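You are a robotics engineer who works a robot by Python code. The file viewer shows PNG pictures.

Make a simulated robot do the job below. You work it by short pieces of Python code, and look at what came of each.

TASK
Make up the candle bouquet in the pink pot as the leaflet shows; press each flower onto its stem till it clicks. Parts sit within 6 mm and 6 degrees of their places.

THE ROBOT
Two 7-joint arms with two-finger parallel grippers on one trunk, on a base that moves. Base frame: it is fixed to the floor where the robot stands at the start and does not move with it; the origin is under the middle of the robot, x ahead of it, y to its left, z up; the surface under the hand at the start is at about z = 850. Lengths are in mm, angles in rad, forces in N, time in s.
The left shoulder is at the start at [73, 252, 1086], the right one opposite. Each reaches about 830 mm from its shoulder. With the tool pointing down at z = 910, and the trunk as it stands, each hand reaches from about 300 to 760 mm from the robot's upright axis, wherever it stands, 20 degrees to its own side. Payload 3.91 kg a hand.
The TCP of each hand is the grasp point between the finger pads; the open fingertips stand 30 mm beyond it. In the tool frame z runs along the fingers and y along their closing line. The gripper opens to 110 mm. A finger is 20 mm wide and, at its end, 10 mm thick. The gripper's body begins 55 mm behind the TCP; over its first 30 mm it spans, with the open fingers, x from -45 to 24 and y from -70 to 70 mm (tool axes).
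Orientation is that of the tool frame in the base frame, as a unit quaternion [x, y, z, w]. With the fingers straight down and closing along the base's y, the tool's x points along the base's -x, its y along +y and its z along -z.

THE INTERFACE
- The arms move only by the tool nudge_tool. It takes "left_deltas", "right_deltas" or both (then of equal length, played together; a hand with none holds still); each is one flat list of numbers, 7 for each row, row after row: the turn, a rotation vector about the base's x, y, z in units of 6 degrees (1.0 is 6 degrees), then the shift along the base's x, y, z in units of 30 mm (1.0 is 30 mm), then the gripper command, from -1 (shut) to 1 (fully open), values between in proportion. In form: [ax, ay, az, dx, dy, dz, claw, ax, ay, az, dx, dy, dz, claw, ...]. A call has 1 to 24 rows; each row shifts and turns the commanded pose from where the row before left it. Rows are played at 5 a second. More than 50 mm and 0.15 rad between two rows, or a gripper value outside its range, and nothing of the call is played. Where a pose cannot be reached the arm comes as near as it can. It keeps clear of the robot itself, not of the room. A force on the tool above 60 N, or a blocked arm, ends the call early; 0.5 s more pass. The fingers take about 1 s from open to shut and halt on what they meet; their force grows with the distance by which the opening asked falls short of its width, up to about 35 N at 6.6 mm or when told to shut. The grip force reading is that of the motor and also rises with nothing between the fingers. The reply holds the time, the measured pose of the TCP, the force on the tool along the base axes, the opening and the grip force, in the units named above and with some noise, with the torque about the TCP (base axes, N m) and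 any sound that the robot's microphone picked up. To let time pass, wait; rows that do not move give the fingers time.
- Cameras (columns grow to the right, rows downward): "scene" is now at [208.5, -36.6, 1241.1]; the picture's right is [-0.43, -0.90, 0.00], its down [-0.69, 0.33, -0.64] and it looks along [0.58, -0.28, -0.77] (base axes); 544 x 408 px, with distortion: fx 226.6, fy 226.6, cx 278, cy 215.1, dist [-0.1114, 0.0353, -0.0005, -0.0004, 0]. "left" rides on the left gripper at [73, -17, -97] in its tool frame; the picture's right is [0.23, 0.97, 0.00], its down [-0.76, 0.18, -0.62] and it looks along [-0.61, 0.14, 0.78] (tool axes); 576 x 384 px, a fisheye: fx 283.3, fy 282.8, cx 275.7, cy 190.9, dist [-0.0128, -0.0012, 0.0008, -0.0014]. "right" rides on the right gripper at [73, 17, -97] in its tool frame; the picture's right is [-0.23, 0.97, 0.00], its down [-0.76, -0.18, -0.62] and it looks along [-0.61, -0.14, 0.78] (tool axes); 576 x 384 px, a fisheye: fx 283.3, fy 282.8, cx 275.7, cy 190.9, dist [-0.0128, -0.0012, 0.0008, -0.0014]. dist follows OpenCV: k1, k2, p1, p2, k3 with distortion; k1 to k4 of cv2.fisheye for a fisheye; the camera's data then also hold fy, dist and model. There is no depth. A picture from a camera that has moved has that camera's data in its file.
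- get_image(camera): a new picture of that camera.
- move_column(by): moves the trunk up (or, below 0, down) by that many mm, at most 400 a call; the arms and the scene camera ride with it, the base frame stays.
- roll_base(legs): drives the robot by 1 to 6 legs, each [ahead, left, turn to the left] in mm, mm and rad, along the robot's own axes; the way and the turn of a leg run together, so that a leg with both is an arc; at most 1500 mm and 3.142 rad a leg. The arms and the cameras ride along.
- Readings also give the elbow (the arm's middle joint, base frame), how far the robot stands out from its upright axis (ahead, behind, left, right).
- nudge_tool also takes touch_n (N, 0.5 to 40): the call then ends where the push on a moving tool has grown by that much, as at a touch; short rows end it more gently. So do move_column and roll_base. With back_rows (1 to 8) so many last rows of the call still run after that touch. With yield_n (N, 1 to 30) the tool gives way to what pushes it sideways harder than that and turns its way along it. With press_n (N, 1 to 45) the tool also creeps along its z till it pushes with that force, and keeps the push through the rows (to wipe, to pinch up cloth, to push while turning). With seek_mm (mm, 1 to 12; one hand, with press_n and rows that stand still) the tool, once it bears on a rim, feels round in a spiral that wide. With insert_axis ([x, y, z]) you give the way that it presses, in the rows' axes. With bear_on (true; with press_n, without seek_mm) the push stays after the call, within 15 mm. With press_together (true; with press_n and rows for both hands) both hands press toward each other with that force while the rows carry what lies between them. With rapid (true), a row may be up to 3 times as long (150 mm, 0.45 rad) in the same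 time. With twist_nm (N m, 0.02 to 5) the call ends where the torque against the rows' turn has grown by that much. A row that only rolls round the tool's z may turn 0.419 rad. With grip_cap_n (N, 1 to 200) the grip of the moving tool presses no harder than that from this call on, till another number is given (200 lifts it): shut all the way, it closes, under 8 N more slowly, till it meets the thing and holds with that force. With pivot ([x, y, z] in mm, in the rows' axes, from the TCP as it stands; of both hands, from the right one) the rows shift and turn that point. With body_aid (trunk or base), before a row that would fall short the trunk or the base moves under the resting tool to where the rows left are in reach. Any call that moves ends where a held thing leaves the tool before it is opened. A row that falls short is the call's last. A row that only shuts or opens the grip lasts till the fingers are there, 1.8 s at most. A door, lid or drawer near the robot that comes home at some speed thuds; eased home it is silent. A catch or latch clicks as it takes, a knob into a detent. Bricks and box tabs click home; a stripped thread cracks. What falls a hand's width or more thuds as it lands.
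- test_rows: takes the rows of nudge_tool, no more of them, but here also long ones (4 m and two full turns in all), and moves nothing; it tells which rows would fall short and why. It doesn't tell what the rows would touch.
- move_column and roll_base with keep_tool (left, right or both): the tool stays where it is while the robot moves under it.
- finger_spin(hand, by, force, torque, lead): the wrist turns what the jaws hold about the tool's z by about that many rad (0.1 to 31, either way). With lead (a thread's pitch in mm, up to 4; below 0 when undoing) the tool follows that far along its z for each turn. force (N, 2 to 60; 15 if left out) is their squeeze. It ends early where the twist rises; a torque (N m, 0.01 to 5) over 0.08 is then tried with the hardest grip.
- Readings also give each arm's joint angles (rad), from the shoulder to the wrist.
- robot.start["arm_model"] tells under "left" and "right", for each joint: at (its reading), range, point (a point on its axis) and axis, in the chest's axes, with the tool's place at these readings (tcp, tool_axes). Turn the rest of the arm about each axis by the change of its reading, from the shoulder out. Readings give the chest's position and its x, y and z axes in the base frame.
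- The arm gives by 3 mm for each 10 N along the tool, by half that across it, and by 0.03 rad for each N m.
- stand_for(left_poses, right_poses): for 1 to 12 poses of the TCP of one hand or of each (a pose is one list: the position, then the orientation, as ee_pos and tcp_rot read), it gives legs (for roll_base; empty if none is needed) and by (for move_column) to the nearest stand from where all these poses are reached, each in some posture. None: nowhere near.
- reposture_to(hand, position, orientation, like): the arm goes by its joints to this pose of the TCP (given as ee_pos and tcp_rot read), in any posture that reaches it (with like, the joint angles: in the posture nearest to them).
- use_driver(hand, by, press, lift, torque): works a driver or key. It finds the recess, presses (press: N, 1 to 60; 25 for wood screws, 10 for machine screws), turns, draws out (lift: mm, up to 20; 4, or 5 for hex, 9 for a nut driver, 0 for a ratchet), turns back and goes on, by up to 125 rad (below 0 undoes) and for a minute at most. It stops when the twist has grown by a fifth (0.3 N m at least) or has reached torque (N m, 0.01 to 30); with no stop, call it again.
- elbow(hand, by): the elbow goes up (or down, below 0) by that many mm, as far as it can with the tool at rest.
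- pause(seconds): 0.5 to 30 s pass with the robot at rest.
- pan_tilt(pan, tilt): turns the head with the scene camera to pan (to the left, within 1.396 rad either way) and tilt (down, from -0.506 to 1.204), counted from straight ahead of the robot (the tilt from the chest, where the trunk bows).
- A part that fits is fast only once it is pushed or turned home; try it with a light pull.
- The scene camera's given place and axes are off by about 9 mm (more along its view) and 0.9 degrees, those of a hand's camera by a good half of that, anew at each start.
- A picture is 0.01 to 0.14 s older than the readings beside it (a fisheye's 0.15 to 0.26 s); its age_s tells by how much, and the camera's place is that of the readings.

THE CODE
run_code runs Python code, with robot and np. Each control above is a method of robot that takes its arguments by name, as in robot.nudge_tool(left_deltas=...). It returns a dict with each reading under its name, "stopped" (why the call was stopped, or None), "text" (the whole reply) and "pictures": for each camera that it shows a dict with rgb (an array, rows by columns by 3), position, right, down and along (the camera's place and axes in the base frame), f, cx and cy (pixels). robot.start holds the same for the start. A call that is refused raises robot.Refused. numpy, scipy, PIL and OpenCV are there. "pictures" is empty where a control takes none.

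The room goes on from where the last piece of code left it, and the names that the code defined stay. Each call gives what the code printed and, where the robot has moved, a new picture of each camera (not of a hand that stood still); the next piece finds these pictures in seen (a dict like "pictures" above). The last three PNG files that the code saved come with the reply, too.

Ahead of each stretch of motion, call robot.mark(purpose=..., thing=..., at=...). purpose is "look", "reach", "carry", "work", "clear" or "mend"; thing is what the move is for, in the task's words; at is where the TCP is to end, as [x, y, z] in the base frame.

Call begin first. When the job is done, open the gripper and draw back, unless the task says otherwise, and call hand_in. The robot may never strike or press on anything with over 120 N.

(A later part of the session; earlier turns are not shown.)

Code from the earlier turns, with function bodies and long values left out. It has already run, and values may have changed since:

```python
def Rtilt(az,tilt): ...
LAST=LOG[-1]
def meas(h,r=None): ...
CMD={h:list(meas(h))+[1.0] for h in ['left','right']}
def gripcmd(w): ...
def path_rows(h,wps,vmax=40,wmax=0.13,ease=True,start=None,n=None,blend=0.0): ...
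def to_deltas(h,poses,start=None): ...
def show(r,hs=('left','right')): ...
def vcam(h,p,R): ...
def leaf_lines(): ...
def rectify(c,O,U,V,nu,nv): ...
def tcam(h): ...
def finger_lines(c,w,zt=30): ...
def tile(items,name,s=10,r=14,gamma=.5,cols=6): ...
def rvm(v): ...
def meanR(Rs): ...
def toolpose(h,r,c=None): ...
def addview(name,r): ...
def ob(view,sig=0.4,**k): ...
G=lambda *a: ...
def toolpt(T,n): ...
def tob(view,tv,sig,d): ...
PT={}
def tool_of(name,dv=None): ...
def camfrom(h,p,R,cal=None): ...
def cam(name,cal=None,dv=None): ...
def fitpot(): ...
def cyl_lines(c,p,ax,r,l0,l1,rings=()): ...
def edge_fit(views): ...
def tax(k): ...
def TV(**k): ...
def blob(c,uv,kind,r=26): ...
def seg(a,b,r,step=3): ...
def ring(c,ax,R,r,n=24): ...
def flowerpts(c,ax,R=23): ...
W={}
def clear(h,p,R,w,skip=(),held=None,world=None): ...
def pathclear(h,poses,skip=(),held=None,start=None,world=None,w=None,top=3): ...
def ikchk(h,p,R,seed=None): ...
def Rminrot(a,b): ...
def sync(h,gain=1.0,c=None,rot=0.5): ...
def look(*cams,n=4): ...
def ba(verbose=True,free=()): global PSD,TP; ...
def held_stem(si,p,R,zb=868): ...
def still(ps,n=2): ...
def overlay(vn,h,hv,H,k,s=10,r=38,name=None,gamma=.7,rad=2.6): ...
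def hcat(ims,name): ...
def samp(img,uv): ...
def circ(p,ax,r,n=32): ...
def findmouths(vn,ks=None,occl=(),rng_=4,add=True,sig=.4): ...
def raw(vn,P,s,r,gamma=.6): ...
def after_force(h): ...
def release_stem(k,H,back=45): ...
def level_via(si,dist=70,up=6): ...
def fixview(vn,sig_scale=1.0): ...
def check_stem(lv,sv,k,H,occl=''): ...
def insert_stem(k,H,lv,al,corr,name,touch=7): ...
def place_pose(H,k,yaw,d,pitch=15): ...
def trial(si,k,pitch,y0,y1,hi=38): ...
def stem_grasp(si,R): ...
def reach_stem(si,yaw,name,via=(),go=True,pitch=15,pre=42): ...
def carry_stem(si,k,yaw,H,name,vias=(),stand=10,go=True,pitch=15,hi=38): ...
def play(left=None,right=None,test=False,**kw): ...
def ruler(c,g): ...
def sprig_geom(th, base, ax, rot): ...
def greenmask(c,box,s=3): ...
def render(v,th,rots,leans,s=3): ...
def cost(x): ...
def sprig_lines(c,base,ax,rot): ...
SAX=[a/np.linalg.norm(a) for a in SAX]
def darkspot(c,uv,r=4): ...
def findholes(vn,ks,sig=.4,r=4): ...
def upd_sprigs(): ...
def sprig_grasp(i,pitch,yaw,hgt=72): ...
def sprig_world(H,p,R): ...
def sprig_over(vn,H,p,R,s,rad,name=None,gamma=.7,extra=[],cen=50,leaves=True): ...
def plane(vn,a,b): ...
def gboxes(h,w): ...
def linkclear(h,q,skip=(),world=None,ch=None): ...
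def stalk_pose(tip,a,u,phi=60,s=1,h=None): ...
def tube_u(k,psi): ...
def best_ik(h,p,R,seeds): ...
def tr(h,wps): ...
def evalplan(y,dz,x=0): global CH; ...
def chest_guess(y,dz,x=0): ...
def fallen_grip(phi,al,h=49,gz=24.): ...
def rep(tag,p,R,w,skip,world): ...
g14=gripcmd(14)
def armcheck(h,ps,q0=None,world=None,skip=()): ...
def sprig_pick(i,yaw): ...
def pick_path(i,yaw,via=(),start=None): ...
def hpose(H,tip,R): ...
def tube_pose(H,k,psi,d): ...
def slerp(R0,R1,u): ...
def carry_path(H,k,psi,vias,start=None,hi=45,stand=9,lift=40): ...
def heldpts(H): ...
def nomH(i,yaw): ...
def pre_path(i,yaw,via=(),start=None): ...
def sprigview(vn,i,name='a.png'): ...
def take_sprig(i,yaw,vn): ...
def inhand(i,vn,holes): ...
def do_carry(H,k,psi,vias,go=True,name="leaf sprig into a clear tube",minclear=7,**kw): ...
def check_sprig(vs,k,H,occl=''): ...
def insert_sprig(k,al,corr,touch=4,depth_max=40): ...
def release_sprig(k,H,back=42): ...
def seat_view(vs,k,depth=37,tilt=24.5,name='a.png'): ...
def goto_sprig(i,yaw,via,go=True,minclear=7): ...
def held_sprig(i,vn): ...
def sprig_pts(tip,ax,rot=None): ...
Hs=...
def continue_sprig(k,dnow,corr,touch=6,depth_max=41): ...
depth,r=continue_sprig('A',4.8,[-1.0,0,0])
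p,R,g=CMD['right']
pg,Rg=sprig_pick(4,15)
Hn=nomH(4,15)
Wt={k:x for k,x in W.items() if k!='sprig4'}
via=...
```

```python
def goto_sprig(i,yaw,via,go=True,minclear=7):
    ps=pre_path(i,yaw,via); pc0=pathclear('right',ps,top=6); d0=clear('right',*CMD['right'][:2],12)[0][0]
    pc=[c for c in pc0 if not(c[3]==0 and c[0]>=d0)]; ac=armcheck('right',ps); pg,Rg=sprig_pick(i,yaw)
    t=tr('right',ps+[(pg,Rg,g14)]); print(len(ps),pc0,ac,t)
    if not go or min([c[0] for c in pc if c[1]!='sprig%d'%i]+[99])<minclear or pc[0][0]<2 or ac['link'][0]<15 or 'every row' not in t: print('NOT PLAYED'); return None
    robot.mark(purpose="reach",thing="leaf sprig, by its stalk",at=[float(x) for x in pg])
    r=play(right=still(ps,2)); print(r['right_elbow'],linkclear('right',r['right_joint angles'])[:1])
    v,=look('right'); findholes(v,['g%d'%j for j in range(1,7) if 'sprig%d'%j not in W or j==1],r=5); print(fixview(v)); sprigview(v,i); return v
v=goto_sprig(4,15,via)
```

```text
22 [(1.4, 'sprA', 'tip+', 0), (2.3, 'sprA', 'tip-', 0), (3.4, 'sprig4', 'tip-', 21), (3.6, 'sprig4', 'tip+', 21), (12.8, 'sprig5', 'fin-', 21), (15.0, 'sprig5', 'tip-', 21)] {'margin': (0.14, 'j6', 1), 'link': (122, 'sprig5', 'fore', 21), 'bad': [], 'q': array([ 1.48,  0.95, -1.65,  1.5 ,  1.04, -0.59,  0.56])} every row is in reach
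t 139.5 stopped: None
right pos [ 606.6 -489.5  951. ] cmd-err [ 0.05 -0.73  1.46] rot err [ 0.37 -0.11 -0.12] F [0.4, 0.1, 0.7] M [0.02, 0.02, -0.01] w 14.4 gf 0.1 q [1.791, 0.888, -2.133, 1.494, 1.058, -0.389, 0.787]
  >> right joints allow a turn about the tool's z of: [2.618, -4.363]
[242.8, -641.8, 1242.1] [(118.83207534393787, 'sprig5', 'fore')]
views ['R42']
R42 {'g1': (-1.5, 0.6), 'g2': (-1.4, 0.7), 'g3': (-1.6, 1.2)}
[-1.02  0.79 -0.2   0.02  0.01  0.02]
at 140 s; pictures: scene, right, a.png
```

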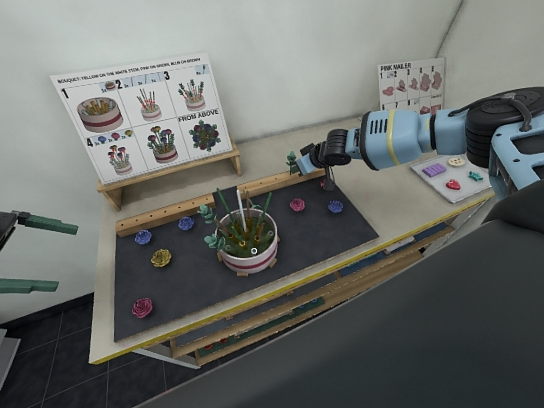

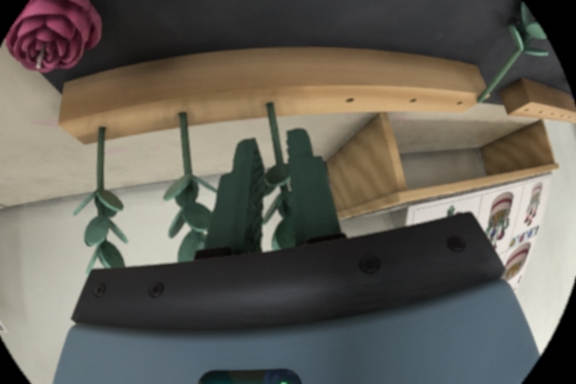

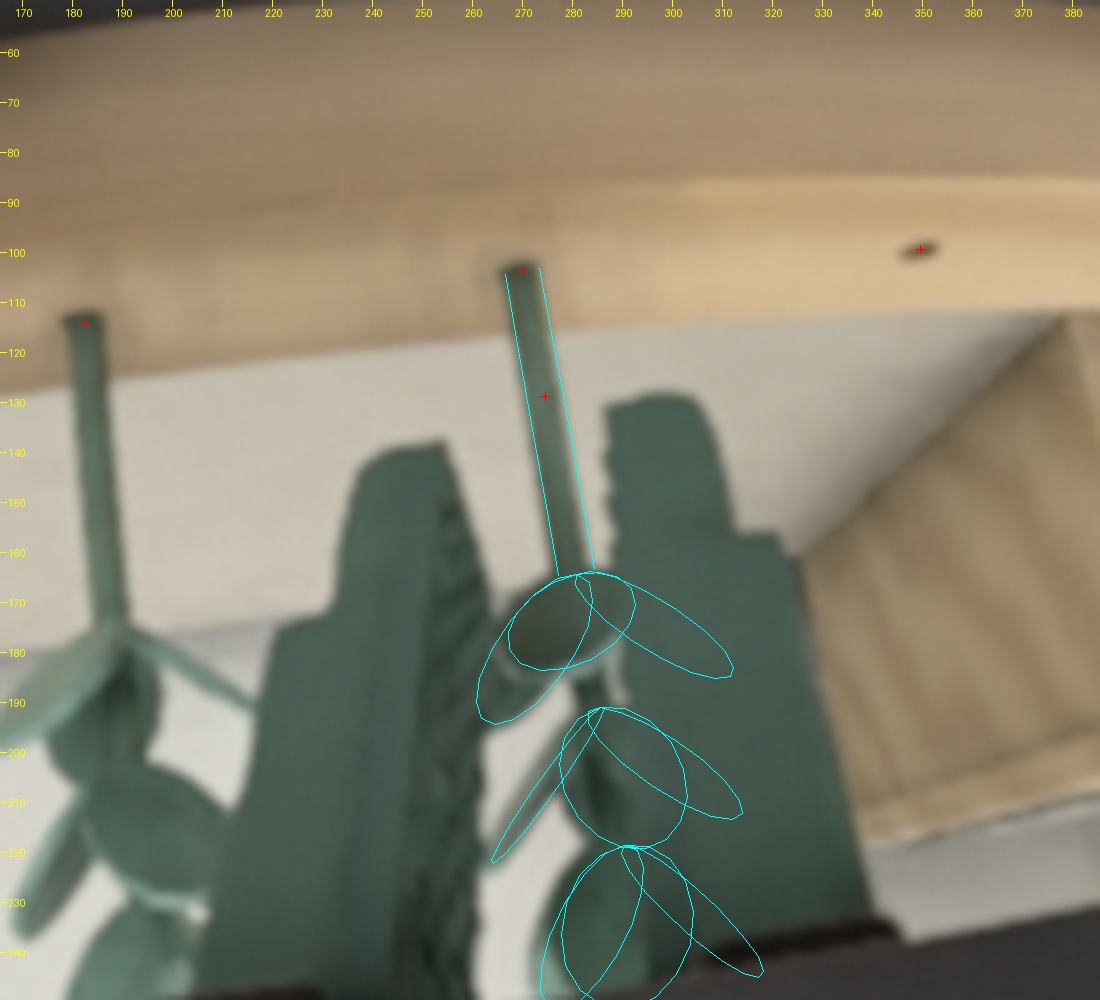

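```python
import inspect
gv=take_sprig(4,15,v)
```

```text
actual-cmd [-0.6  -0.03  0.88]
t 141.2 stopped: None
right pos [ 628.5 -483.9  929. ] cmd-err [ 1.07 -0.53  0.11] rot err [ 0.37 -0.11 -0.12] F [0.7, -0.9, 0.2] M [0.03, 0.0, 0.01] w 3.4 gf 35.2 q [1.737, 0.798, -2.136, 1.356, 1.129, -0.333, 0.737]
  >> right joints allow a turn about the tool's z of: [2.618, -4.363]
views ['R43']
at 141 s; pictures: scene, right, a.png
```

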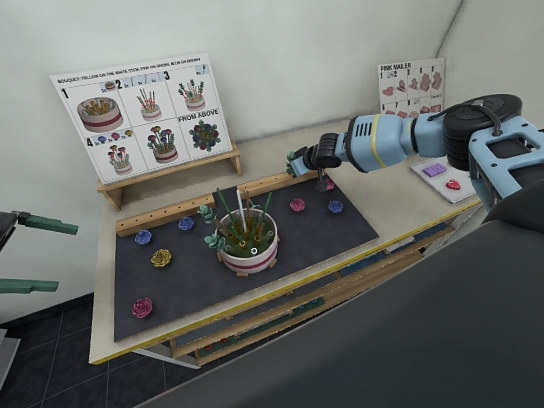

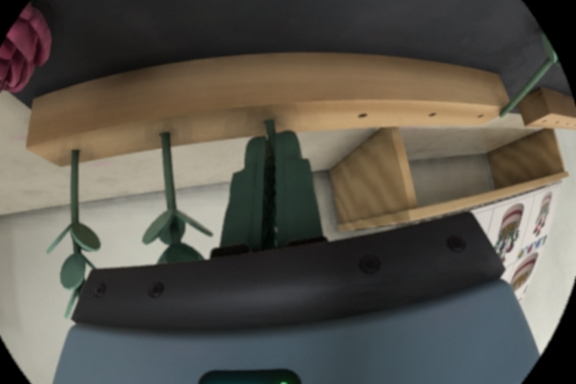

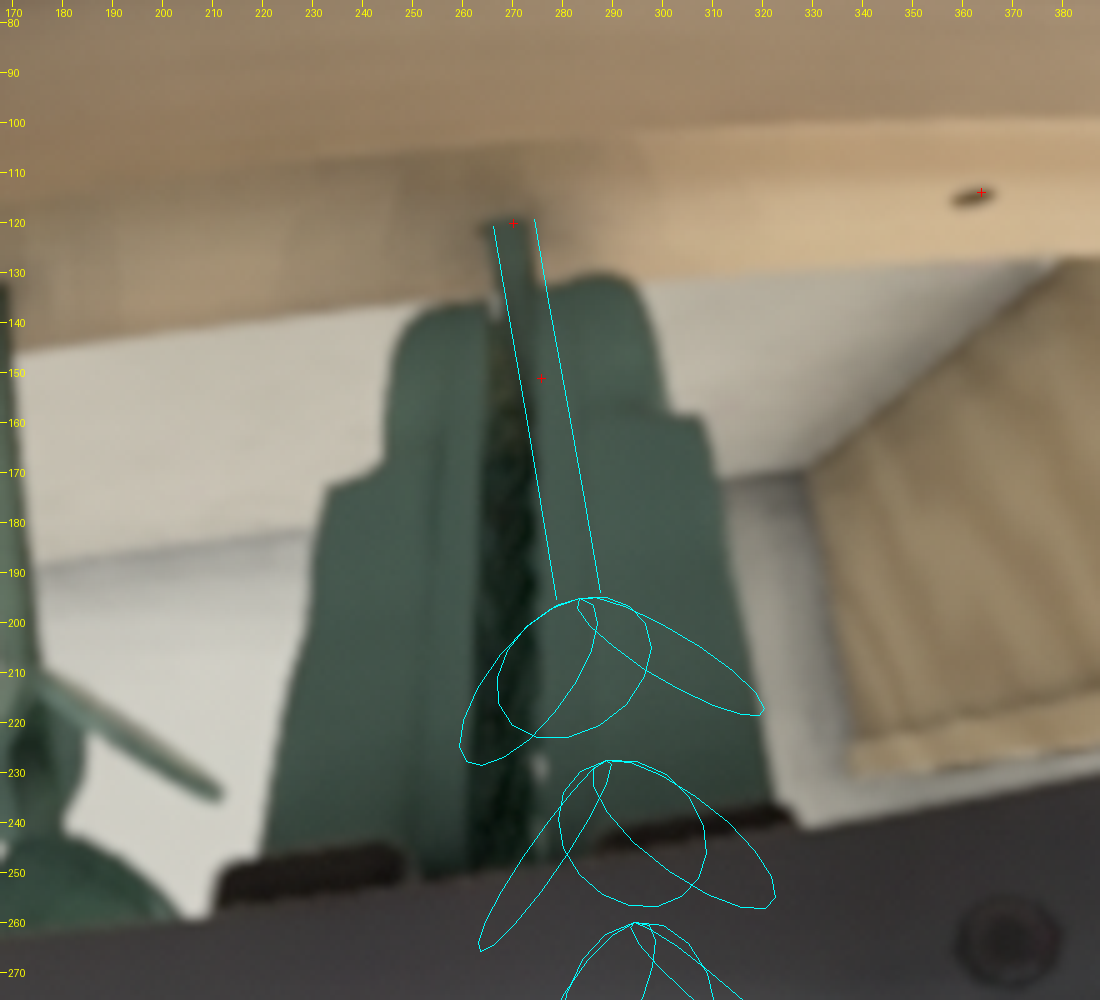

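```python
Hs=inhand(4,gv,['g1','g2','g3'])
vs=do_carry(Hs,'F',88,[([610,-470,985],.05),([480,-420,1020],.4),([380,-335,1010],.85)],hi=30)
if vs: al,lat=check_sprig(vs,'F',Hs)
```

```text
R43 {'g1': (-0.7, 0.1), 'g2': (-1.0, 0.4), 'g3': (-1.5, 0.9)}
[-0.28  0.84 -0.24  0.03  0.   -0.01]
y off -0.4510712446641643 0.007128758991270941
{'tip': array([32.11,  0.  , 59.98]), 'ax': array([-0.67,  0.  , -0.74]), 'ref': array([-0.32,  0.9 ,  0.3 ])}
17 [(8.0, 'sprig5', 'body', 0), (11.7, 'sprig5', 'fin-', 0), (14.6, 'pot', 'held', 16), (17.6, 'stemf', 'fin-', 16), (17.9, 'sprig5', 'held', 0)] {'margin': (0.06, 'j4', 13), 'link': (103, 'sprig5', 'fore', 0), 'bad': [], 'q': array([ 1.42,  1.05, -1.59,  2.36,  0.97, -0.68, -0.18])}
every row is in reach
t 145.1 stopped: None
right pos [ 355.9 -259.3 1014.2] cmd-err [-0.39 -0.32 -0.13] rot err [ 0.11 -0.1  -0.09] F [0.1, 0.9, 0.2] M [0.03, -0.02, -0.04] w 3.4 gf 35.2 q [1.815, 0.997, -2.04, 2.363, 0.819, -0.497, 0.082]
  >> right joints allow a turn about the tool's z of: [3.316, -4.014]
[219.6, -666.5, 1247.8] [(128.74066058590859, 'steme', 'fore'), (129.62642084453836, 'stemf', 'fore')]
views ['R44', 'L44', 'S44']
R44 shift [ 1.5 -1. ] {'F': (1.5, -0.8)}
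dv [ 0.71  0.03  0.53  0.   -0.01 -0.  ]
along 8.43618207555945 lateral [ 1.03 -0.    0.41] in tool [-0.06 -1.1   0.05] axis err deg [-0.03  0.06 -0.01]
at 145 s; pictures: scene, right, a.png
```

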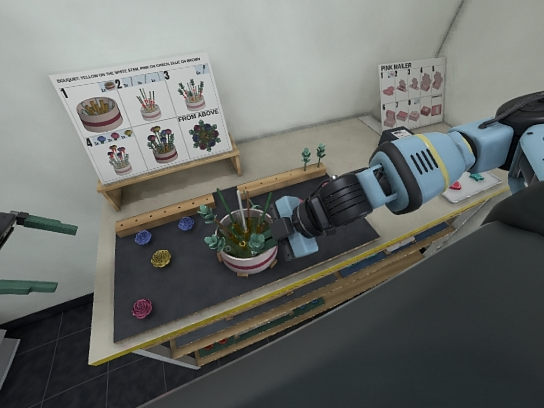

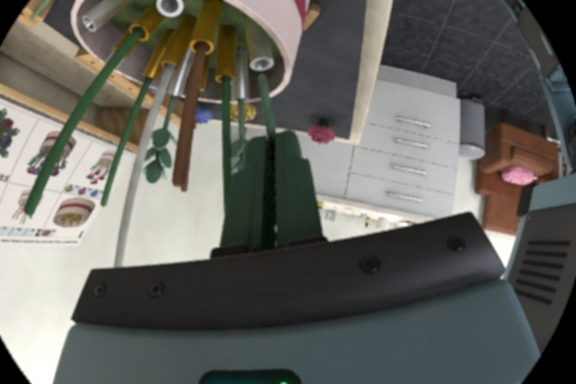

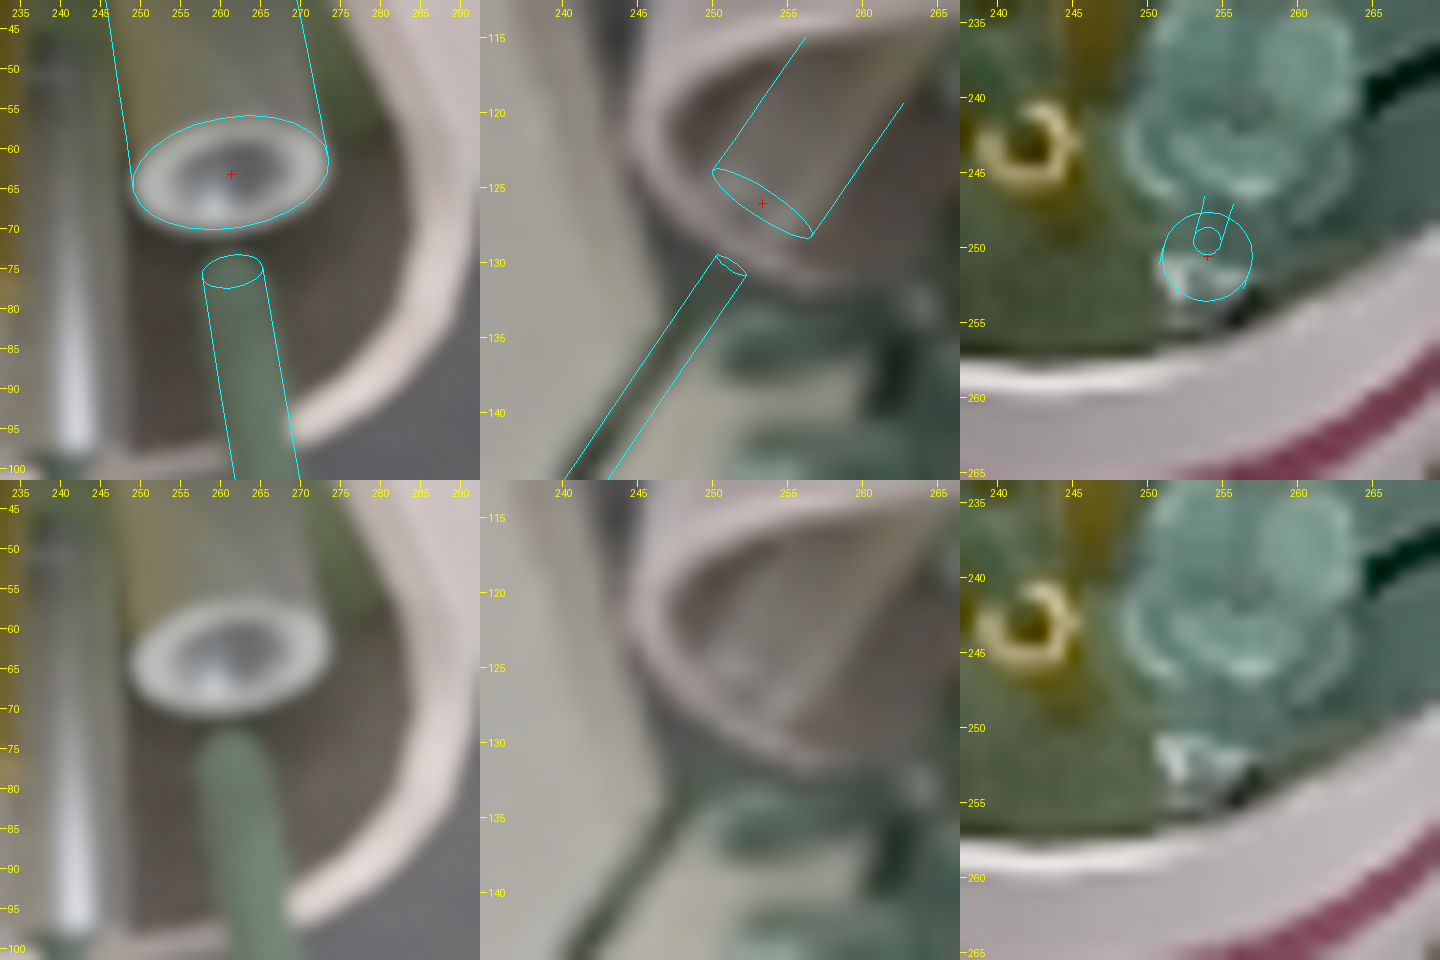

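```python
dep,r=insert_sprig('F',al,-lat*0.9)
```

```text
t 148.2 stopped: stopped in row 10 (right hand): the force on the tool changed by as much as was asked; the commanded pose now lies on the row's line, as far along as the tool got
right pos [ 372.1 -259.6  971.1] cmd-err [-1.4   0.1   2.05] rot err [ 0.07 -0.12 -0.28] F [1.7, 0.5, 0.1] M [0.01, 0.01, 0.01] w 3.4 gf 35.0 q [1.693, 0.956, -2.033, 2.253, 0.728, -0.436, 0.079]
  >> right joints allow a turn about the tool's z of: [4.189, -4.189]
  >> stopped in row 10 (right hand): the force on the tool changed by as much as was asked; the commanded pose now lies on the row's line, as far along as the tool got
  (re-synced right )
depth 37.075772702423876
at 148 s; pictures: scene, right
```

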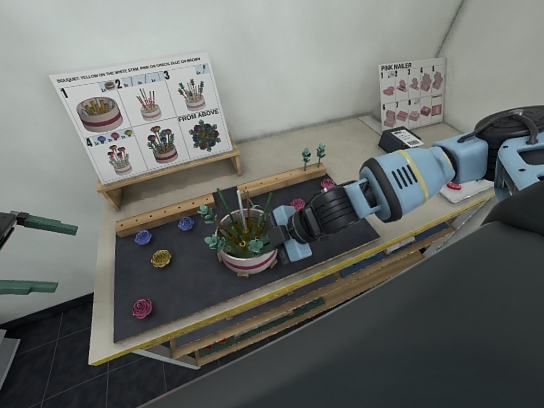

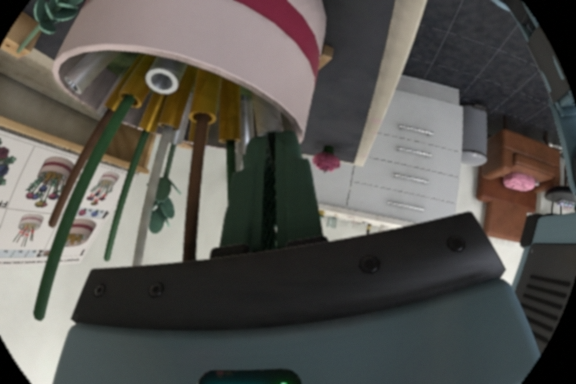

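```python
vs=release_sprig('F',Hs); seat_view(vs,'F',36)
print(PT, SAX)
```

```text
t 150.2 stopped: None
right pos [ 358.7 -287.8  999.9] cmd-err [ 0.37 -0.76  0.2 ] rot err [ 0.07 -0.12 -0.28] F [-0.3, 0.5, 0.9] M [-0.01, -0.03, -0.03] w 11.4 gf 0.0 q [1.836, 1.07, -2.117, 2.34, 0.871, -0.417, -0.042]
  >> right joints allow a turn about the tool's z of: [3.491, -3.665]
views ['R45', 'L45', 'S45']
{'o': array([ 449.51, -246.09,  947.39]), 'a': array([ 416.79, -225.4 ,  946.21]), 'b': array([ 450.9 , -207.48,  946.43]), 'c': array([ 483.69, -228.24,  946.26]), 'd': array([ 482.22, -266.75,  946.25]), 'e': array([ 447.84, -284.95,  946.08]), 'f': array([ 415.27, -264.09,  946.02]), 'A': array([ 419.66, -189.57,  944.92]), 'B': array([ 483.16, -192.18,  945.34]), 'C': array([ 513.36, -248.91,  944.97]), 'D': array([ 479.11, -302.78,  945.15]), 'E': array([ 415.32, -300.32,  944.63]), 'F': array([ 385.53, -243.5 ,  945.09]), 's1': array([666.11,  79.04, 893.5 ]), 's2': array([664.33,  35.39, 893.22]), 's3': array([663.09,  -8.13, 892.45]), 's4': array([661.37, -52.09, 892.22]), 's5': array([659.53, -95.97, 892.13]), 's6': array([ 657.68, -139.81,  892.21]), 's7': array([ 656.29, -183.83,  892.22]), 't1': array([666.92,  79.17, 979.96]), 't2': array([665.74,  36.13, 979.37]), 't3': array([ 663.27,   -8.53, 1038.24]), 't4': array([ 661.88,  -52.02, 1010.21]), 't5': array([ 660.05,  -96.16, 1009.88]), 't7': array([ 656.54, -183.68,  980.03]), 't6': array([ 657.94, -139.83, 1009.87]), 'g1': array([ 651.3 , -314.62,  892.08]), 'g2': array([ 649.37, -369.19,  891.74]), 'g3': array([ 647.17, -424.16,  891.58]), 'g4': array([ 644.85, -479.  ,  891.81]), 'g5': array([ 642.35, -533.56,  892.32]), 'g6': array([ 640.81, -589.16,  892.13]), 'kBR': array([ 771.24, -308.74,  971.32]), 'k2b':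 array([ 776.74, -176.48,  971.41]), 'k1b': array([782.68, -42.84, 971.32]), 'kBL': array([784.5 ,  88.62, 972.12]), 'k1m': array([ 848.14,  -45.37, 1084.11]), 'k2m': array([ 842.9 , -179.3 , 1083.93]), 'kmR': array([ 839.58, -312.35, 1084.13])} [array([-0.03,  0.  ,  1.  ]), array([ 0.02, -0.02,  1.  ]), array([-0.01,  0.01,  1.  ]), array([-0.01,  0.01,  1.  ]), array([-0.04,  0.05,  1.  ]), array([ 0.01, -0.01,  1.  ])]
at 150 s; pictures: scene, right, a.png
```

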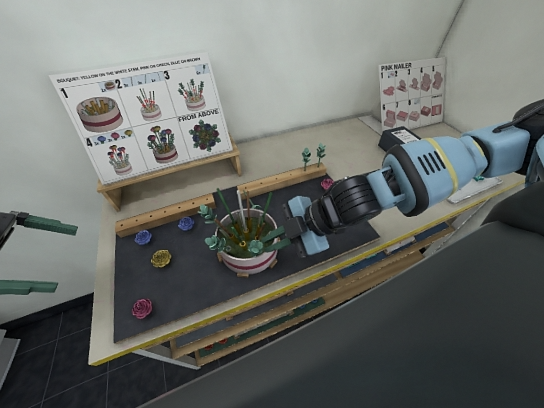

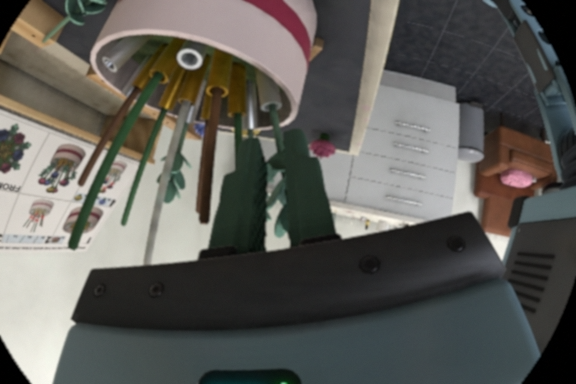

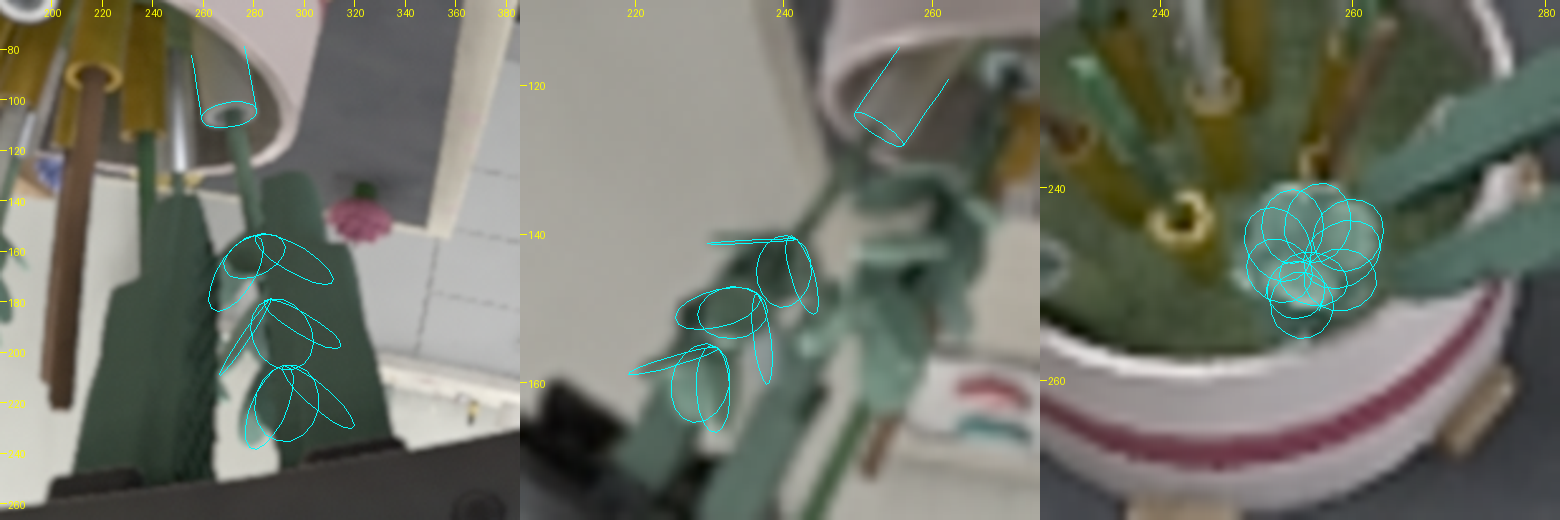

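```python
p,R,_=CMD['right']; z=R[:,2]; pg,Rg=sprig_pick(5,10)
print(p,z,pg,Rg[:,2])
via=[(p-z*28,R,g14),(np.array([420,-430,1035.]),slerp(R,Rg,.45),g14),(np.array([540,-535,1005.]),slerp(R,Rg,.92),g14)]
goto_sprig(5,10,via,go=False)
# check the follow-up too
Hn=dict(Hs)
pg,Rg=sprig_pick(5,10)
for psi in (20,30,40,50):
    ps=carry_path(Hn,'E',psi,[([610,-520,985],.05),([480,-450,1020],.45),([410,-375,1005],.85)],start=(pg,Rg,-1),hi=30)
    pe,Re=tube_pose(Hn,'E',psi,-37)
    Wb=W.pop('sprig5')
    print(psi,pathclear('right',ps,skip=['tubeE','racks'],held=heldpts(Hn),w=4,top=3), clear('right',pe,Re,12)[:4], pe)
    W['sprig5']=Wb
```

```text
[ 358.33 -287.04  999.7 ] [ 0.33  0.66 -0.68] [ 623.27 -534.89  928.81] [ 0.69  0.08 -0.72]
15 [(2.6, 'sprF', 'tip+', 0), (3.6, 'sprig5', 'tip-', 14), (4.6, 'sprF', 'tip-', 0), (4.7, 'sprig5', 'tip+', 14), (17.9, 'stemf', 'fin-', 0), (18.2, 'sprig5', 'fin+', 14)] {'margin': (0.13, 'j4', 1), 'link': (124, 'blue3', 'fore', 14), 'bad': [], 'q': array([ 1.37,  1.03, -1.5 ,  1.51,  0.92, -0.62,  0.59])} every row is in reach
NOT PLAYED
20 [(9.0, 'pot', 'held', 0), (15.7, 'steme', 'held', 0), (16.0, 'pink2', 'held', 0)] [(np.float64(1.0343184440358044), 'tubeE', 'tip-'), (np.float64(1.1772105213226216), 'tubeE', 'tip+'), (np.float64(3.3763026347992433), 'pot', 'tip+'), (np.float64(9.479074198025332), 'pot', 'tip-')] [ 406.57 -324.57  966.08]
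30 [(9.0, 'pot', 'held', 0), (15.7, 'steme', 'held', 0), (16.0, 'pink2', 'held', 0)] [(np.float64(0.573439597886447), 'tubeE', 'tip+'), (np.float64(0.746998783192067), 'tubeE', 'tip-'), (np.float64(2.0682982376693655), 'pot', 'tip+'), (np.float64(10.579980625860095), 'pot', 'tip-')] [ 409.38 -325.01  966.54]
40 [(9.0, 'pot', 'held', 0), (15.7, 'steme', 'held', 0), (16.0, 'pink2', 'held', 0)] [(np.float64(0.5039846884842913), 'pot', 'tip+'), (np.float64(0.5297220111544805), 'tubeE', 'tip-'), (np.float64(0.6641187222597771), 'tubeE', 'tip+'), (np.float64(11.999773818855335), 'pot', 'tip-')] [ 412.19 -324.98  967.16]
50 [(9.0, 'pot', 'held', 0), (15.6, 'steme', 'held', 0), (16.1, 'pink2', 'held', 0)] [(np.float64(0.41078524812114026), 'pot', 'tip+'), (np.float64(1.0343184440357192), 'tubeE', 'tip-'), (np.float64(1.1772105213225927), 'tubeE', 'tip+'), (np.float64(13.598783077423734), 'pot', 'tip-')] [ 414.92 -324.47  967.92]
at 150 s; pictures: scene
```

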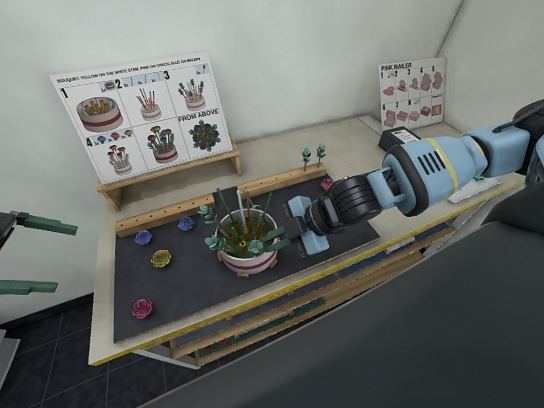

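```python
for psi in (0,10,20,30):
    pe,Re=tube_pose(Hn,'E',psi,-37); print(psi,[(round(c[0],1),)+c[1:] for c in clear('right',pe,Re,12)[:5]],Re[:,2]); 
print([(round(c[0],1),)+c[1:] for c in clear('right',*tube_pose(Hn,'F',88,-37),12)[:6]])
v=goto_sprig(5,10,via)
```

```text
0 [(np.float64(0.6), 'tubeE', 'tip+'), (np.float64(0.7), 'tubeE', 'tip-'), (np.float64(7.0), 'pot', 'tip+'), (np.float64(7.1), 'pot', 'tip-'), (np.float64(18.5), 'stemf', 'tip+')] [ 0.48  0.76 -0.44]
10 [(np.float64(0.5), 'tubeE', 'tip-'), (np.float64(0.7), 'tubeE', 'tip+'), (np.float64(5.3), 'pot', 'tip+'), (np.float64(8.5), 'pot', 'tip-'), (np.float64(16.9), 'steme', 'tip-')] [ 0.38  0.82 -0.44]
20 [(np.float64(1.0), 'tubeE', 'tip-'), (np.float64(1.2), 'tubeE', 'tip+'), (np.float64(3.4), 'pot', 'tip+'), (np.float64(9.5), 'pot', 'tip-'), (np.float64(16.3), 'steme', 'tip-')] [ 0.27  0.85 -0.45]
30 [(np.float64(0.6), 'tubeE', 'tip+'), (np.float64(0.7), 'tubeE', 'tip-'), (np.float64(2.1), 'pot', 'tip+'), (np.float64(10.6), 'pot', 'tip-'), (np.float64(16.9), 'steme', 'tip-')] [ 0.15  0.87 -0.47]
[(np.float64(-0.6), 'pot', 'tip+'), (np.float64(0.2), 'sprF', 'fin+'), (np.float64(0.8), 'tubeF', 'tip+'), (np.float64(1.0), 'tubeF', 'tip-'), (np.float64(1.1), 'sprF', 'tip+'), (np.float64(2.7), 'sprF', 'fin-')]
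15 [(2.6, 'sprF', 'tip+', 0), (3.6, 'sprig5', 'tip-', 14), (4.6, 'sprF', 'tip-', 0), (4.7, 'sprig5', 'tip+', 14), (17.9, 'stemf', 'fin-', 0), (18.2, 'sprig5', 'fin+', 14)] {'margin': (0.13, 'j4', 1), 'link': (124, 'blue3', 'fore', 14), 'bad': [], 'q': array([ 1.37,  1.03, -1.5 ,  1.51,  0.92, -0.62,  0.59])} every row is in reach
t 153.7 stopped: None
right pos [ 600.4 -538.4  949.7] cmd-err [-0.76 -0.89  0.9 ] rot err [0.18 0.03 0.08] F [0.4, 0.2, 0.1] M [0.0, 0.01, 0.0] w 14.3 gf 0.0 q [1.695, 1.0, -1.974, 1.518, 0.904, -0.469, 0.822]
  >> right joints allow a turn about the tool's z of: [4.014, -4.363]
[217.4, -665.6, 1223.8] [(127.0784969832713, 'blue3', 'fore')]
views ['R46']
R46 {'g1': (0.6, -0.2), 'g2': (0.6, -0.1), 'g3': (0.7, 0.2), 'g4': (-0.0, 0.2)}
[ 0.49  0.05 -0.34  0.02 -0.   -0.04]
at 154 s; pictures: scene, right, a.png
```

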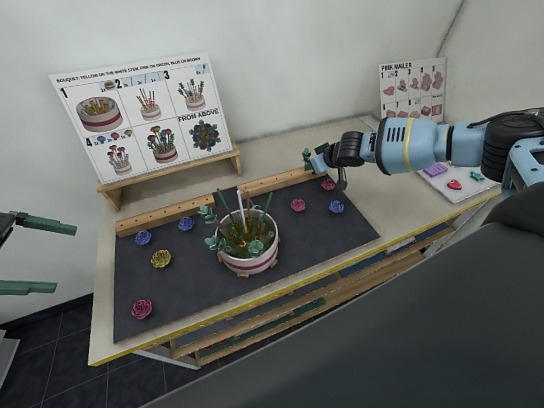

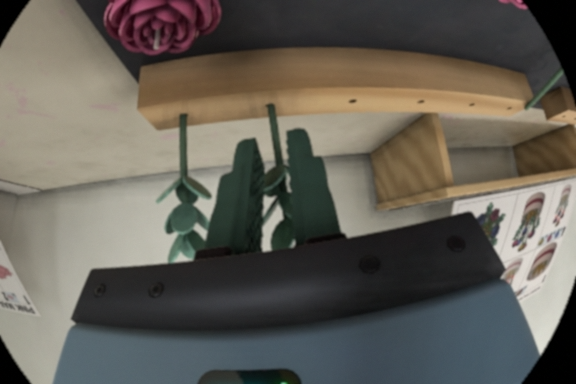

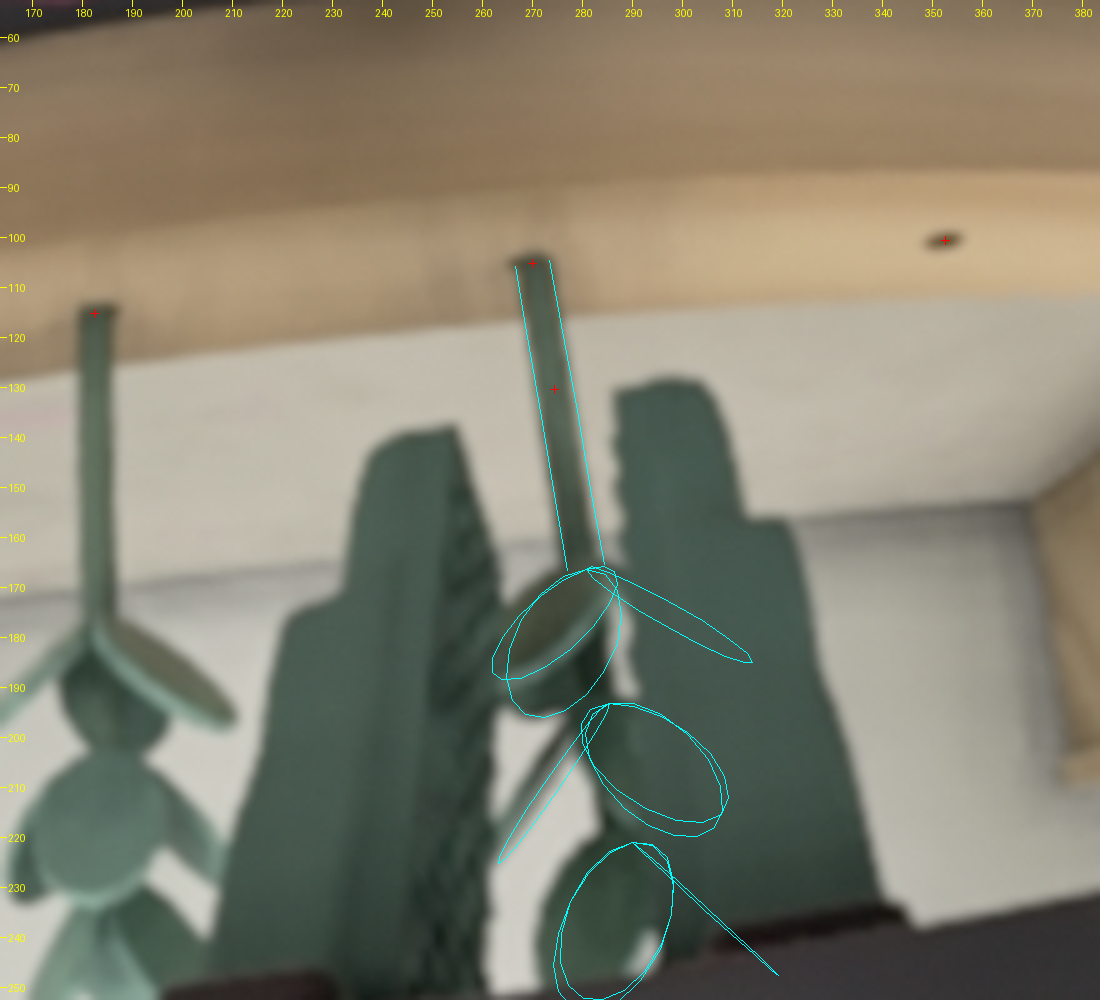

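```python
gv=take_sprig(5,10,v)
```

```text
actual-cmd [ 0.26  0.14 -0.38]
t 155.4 stopped: None
right pos [ 623.3 -534.2  929.2] cmd-err [0.03 0.69 0.39] rot err [0.13 0.03 0.18] F [0.9, 0.7, 0.2] M [-0.04, -0.02, 0.0] w 3.4 gf 35.5 q [1.653, 0.918, -1.976, 1.389, 0.948, -0.415, 0.789]
  >> right joints allow a turn about the tool's z of: [4.189, -4.538]
views ['R47']
at 155 s; pictures: scene, right, a.png
```

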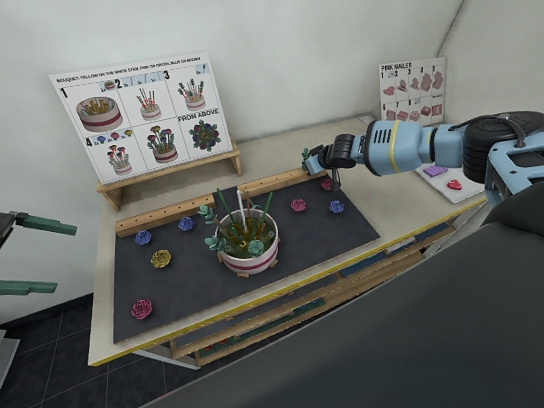

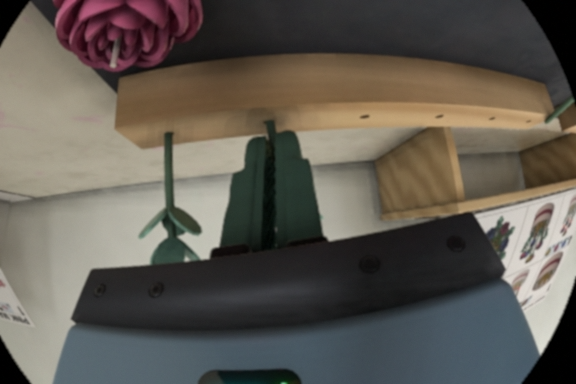

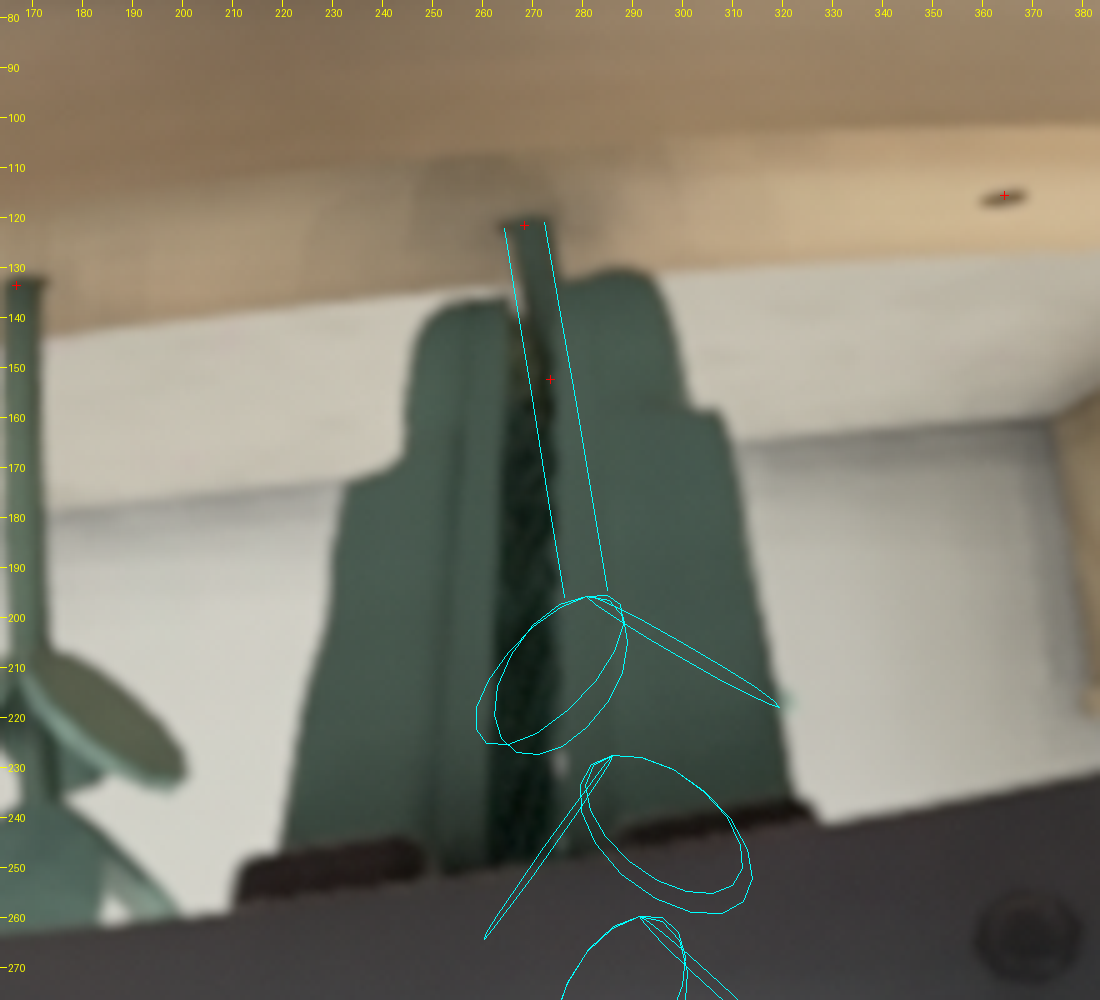

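```python
Hs=inhand(5,gv,['g1','g2','g3','g4'])
for psi in (10,20,30):
    print('psi',psi)
    do_carry(Hs,'E',psi,[([605,-515,975],.08),([480,-430,1000],.55),([420,-360,995],.9)],hi=30,go=False)
```

```text
R47 {'g1': (-0.1, -0.1), 'g2': (-0.0, 0.0), 'g3': (0.2, 0.6), 'g4': (0.1, 0.6)}
[-0.13 -0.08 -0.28  0.05  0.   -0.01]
y off -0.7425043499802195 0.0033688057795459494
{'tip': array([30.67,  0.  , 61.55]), 'ax': array([-0.67,  0.  , -0.74]), 'ref': array([-0.06,  1.  ,  0.06])}
psi 10
14 [(14.6, 'pot', 'held', 13), (20.9, 'sprig6', 'body', 0), (20.9, 'sprig6', 'fin-', 0), (26.4, 'sprig6', 'held', 0), (28.9, 'sprig6', 'tip-', 0)] {'margin': (0.32, 'j4', 11), 'link': (119, 'sprig6', 'fore', 0), 'bad': [], 'q': array([ 1.24,  1.28, -1.51,  2.15,  2.02, -0.27, -0.97])}
every row is in reach
NOT PLAYED
psi 20
15 [(14.6, 'pot', 'held', 14), (20.9, 'sprig6', 'fin-', 0), (21.0, 'sprig6', 'body', 0), (26.4, 'sprig6', 'held', 0), (28.9, 'sprig6', 'tip-', 0)] {'margin': (0.4, 'j4', 11), 'link': (119, 'sprig6', 'fore', 0), 'bad': [], 'q': array([ 1.17,  1.24, -1.39,  2.07,  2.2 , -0.46, -1.27])}
every row is in reach
NOT PLAYED
psi 30
16 [(14.6, 'pot', 'held', 15), (20.9, 'sprig6', 'fin-', 0), (21.0, 'sprig6', 'body', 0), (26.4, 'sprig6', 'held', 0), (28.9, 'sprig6', 'tip-', 0)] {'margin': (0.47, 'j4', 9), 'link': (119, 'sprig6', 'fore', 0), 'bad': [], 'q': array([ 1.15,  1.2 , -1.31,  1.98,  2.25, -0.64, -1.43])}
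every row is in reach
NOT PLAYED
at 155 s; pictures: scene
```

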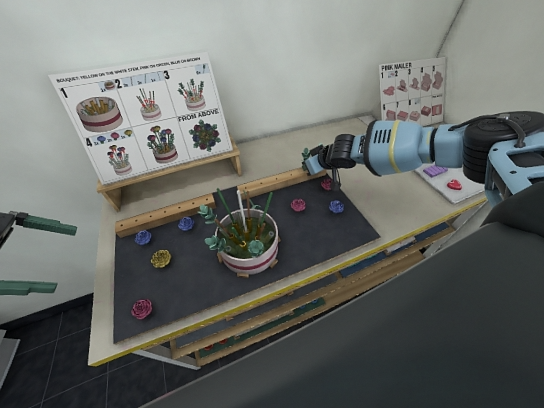

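```python
vs=do_carry(Hs,'E',20,[([605,-515,975],.08),([480,-430,1000],.55),([420,-360,995],.9)],hi=30)
if vs: al,lat=check_sprig(vs,'E',Hs)
```

```text
15 [(14.6, 'pot', 'held', 14), (20.9, 'sprig6', 'fin-', 0), (21.0, 'sprig6', 'body', 0), (26.4, 'sprig6', 'held', 0), (28.9, 'sprig6', 'tip-', 0)] {'margin': (0.4, 'j4', 11), 'link': (119, 'sprig6', 'fore', 0), 'bad': [], 'q': array([ 1.17,  1.24, -1.39,  2.07,  2.2 , -0.46, -1.27])}
every row is in reach
t 158.9 stopped: None
right pos [ 396.9 -342.3 1010.6] cmd-err [-0.08 -1.3   2.31] rot err [ 0.02  0.07 -0.25] F [-0.1, -0.2, 0.1] M [0.01, 0.0, -0.02] w 3.3 gf 35.3 q [1.59, 1.241, -1.869, 2.077, 2.489, -0.353, -1.497]
  >> right joints allow a turn about the tool's z of: [4.712, -1.745]
[145.3, -705.2, 1214.2] [(155.55610669102953, 'steme', 'fore'), (167.20770878740677, 'blue3', 'fore')]
views ['R48', 'L48', 'S48']
R48 shift [0.  0.5] {'E': (0.6, 0.2)}
dv [ 0.26 -0.14 -0.13 -0.   -0.   -0.  ]
along 10.867210450755369 lateral [0.78 0.23 0.25] in tool [-0.33 -0.73  0.29] axis err deg [ 0.02 -0.12 -0.04]
at 159 s; pictures: scene, right, a.png
```

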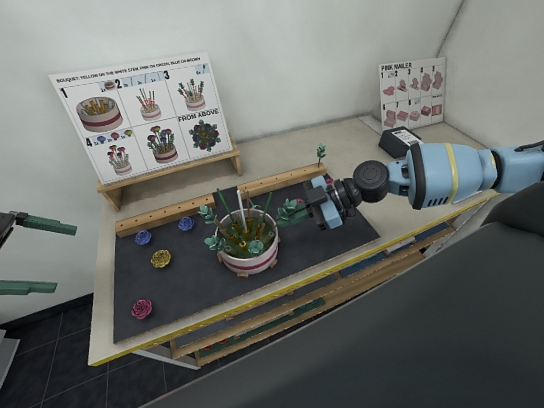

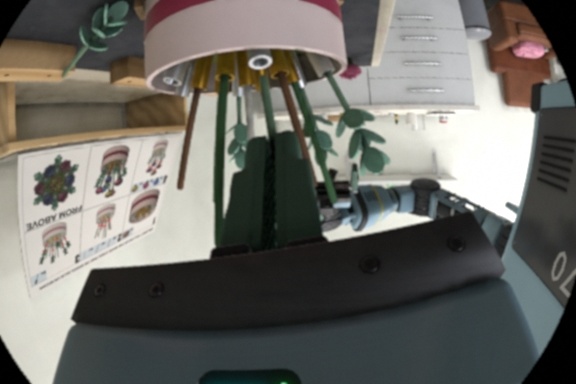

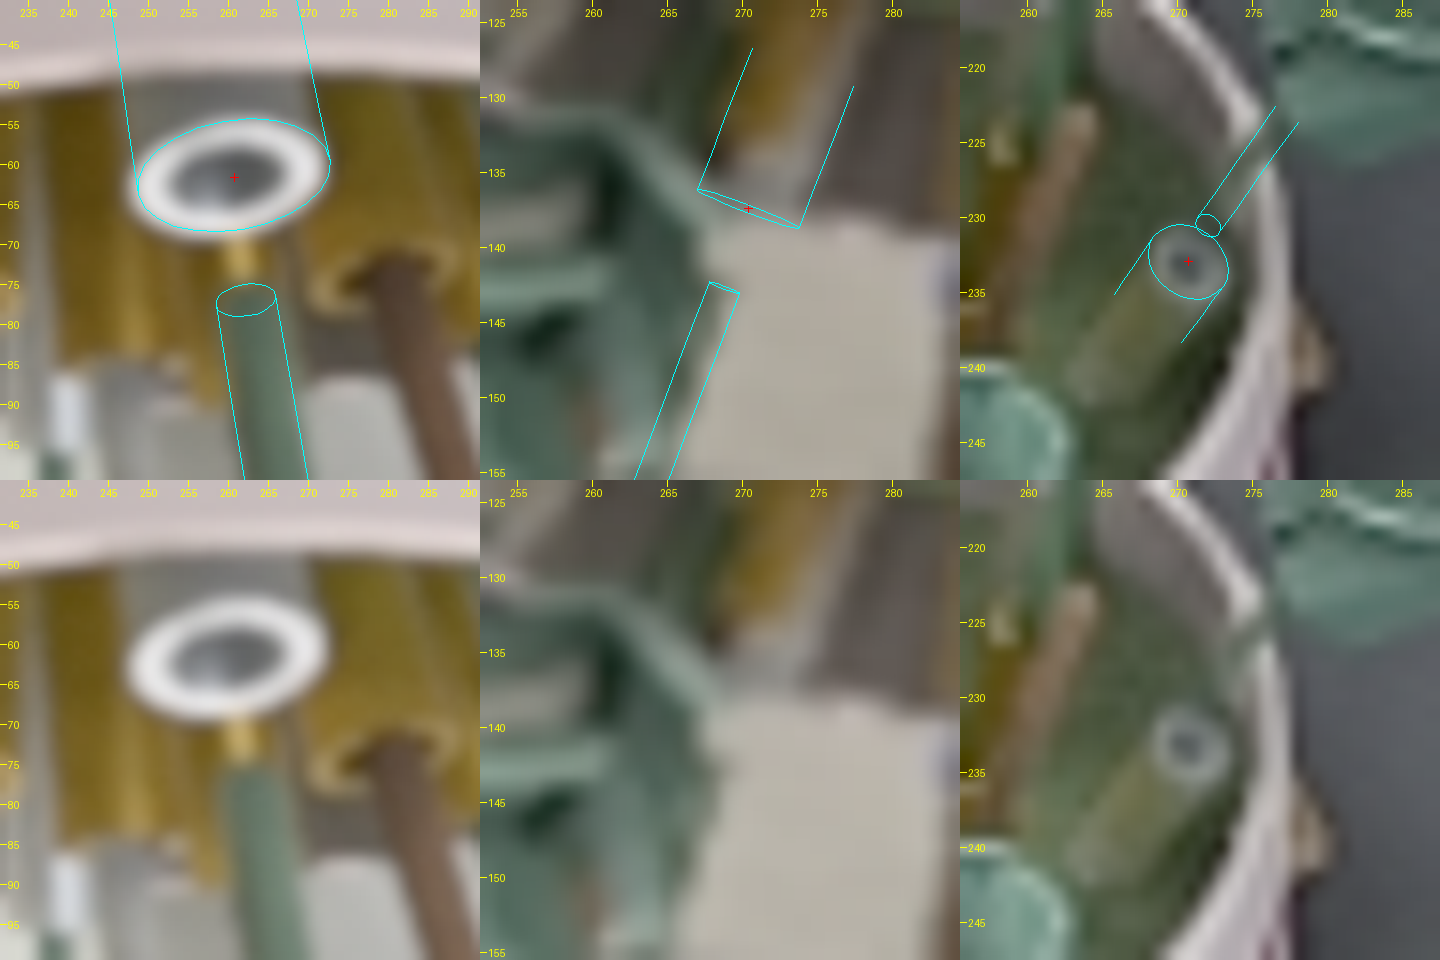

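```python
dep,r=insert_sprig('E',al-1,-lat*0.7); print(dep-1)
```

```text
t 162.1 stopped: stopped in row 10 (right hand): the force on the tool changed by as much as was asked; the commanded pose now lies on the row's line, as far along as the tool got
right pos [ 405.8 -326.8  966. ] cmd-err [-0.61 -1.43  4.12] rot err [-0.2   0.1  -0.26] F [0.5, -2.5, 0.8] M [-0.08, 0.05, -0.02] w 3.3 gf 35.0 q [1.386, 1.155, -1.744, 1.986, 2.47, -0.323, -1.559]
  >> right joints allow a turn about the tool's z of: [4.887, -1.745]
  >> stopped in row 10 (right hand): the force on the tool changed by as much as was asked; the commanded pose now lies on the row's line, as far along as the tool got
  (re-synced right )
depth 37.36983099997714
36.36983099997714
at 162 s; pictures: scene, right
```

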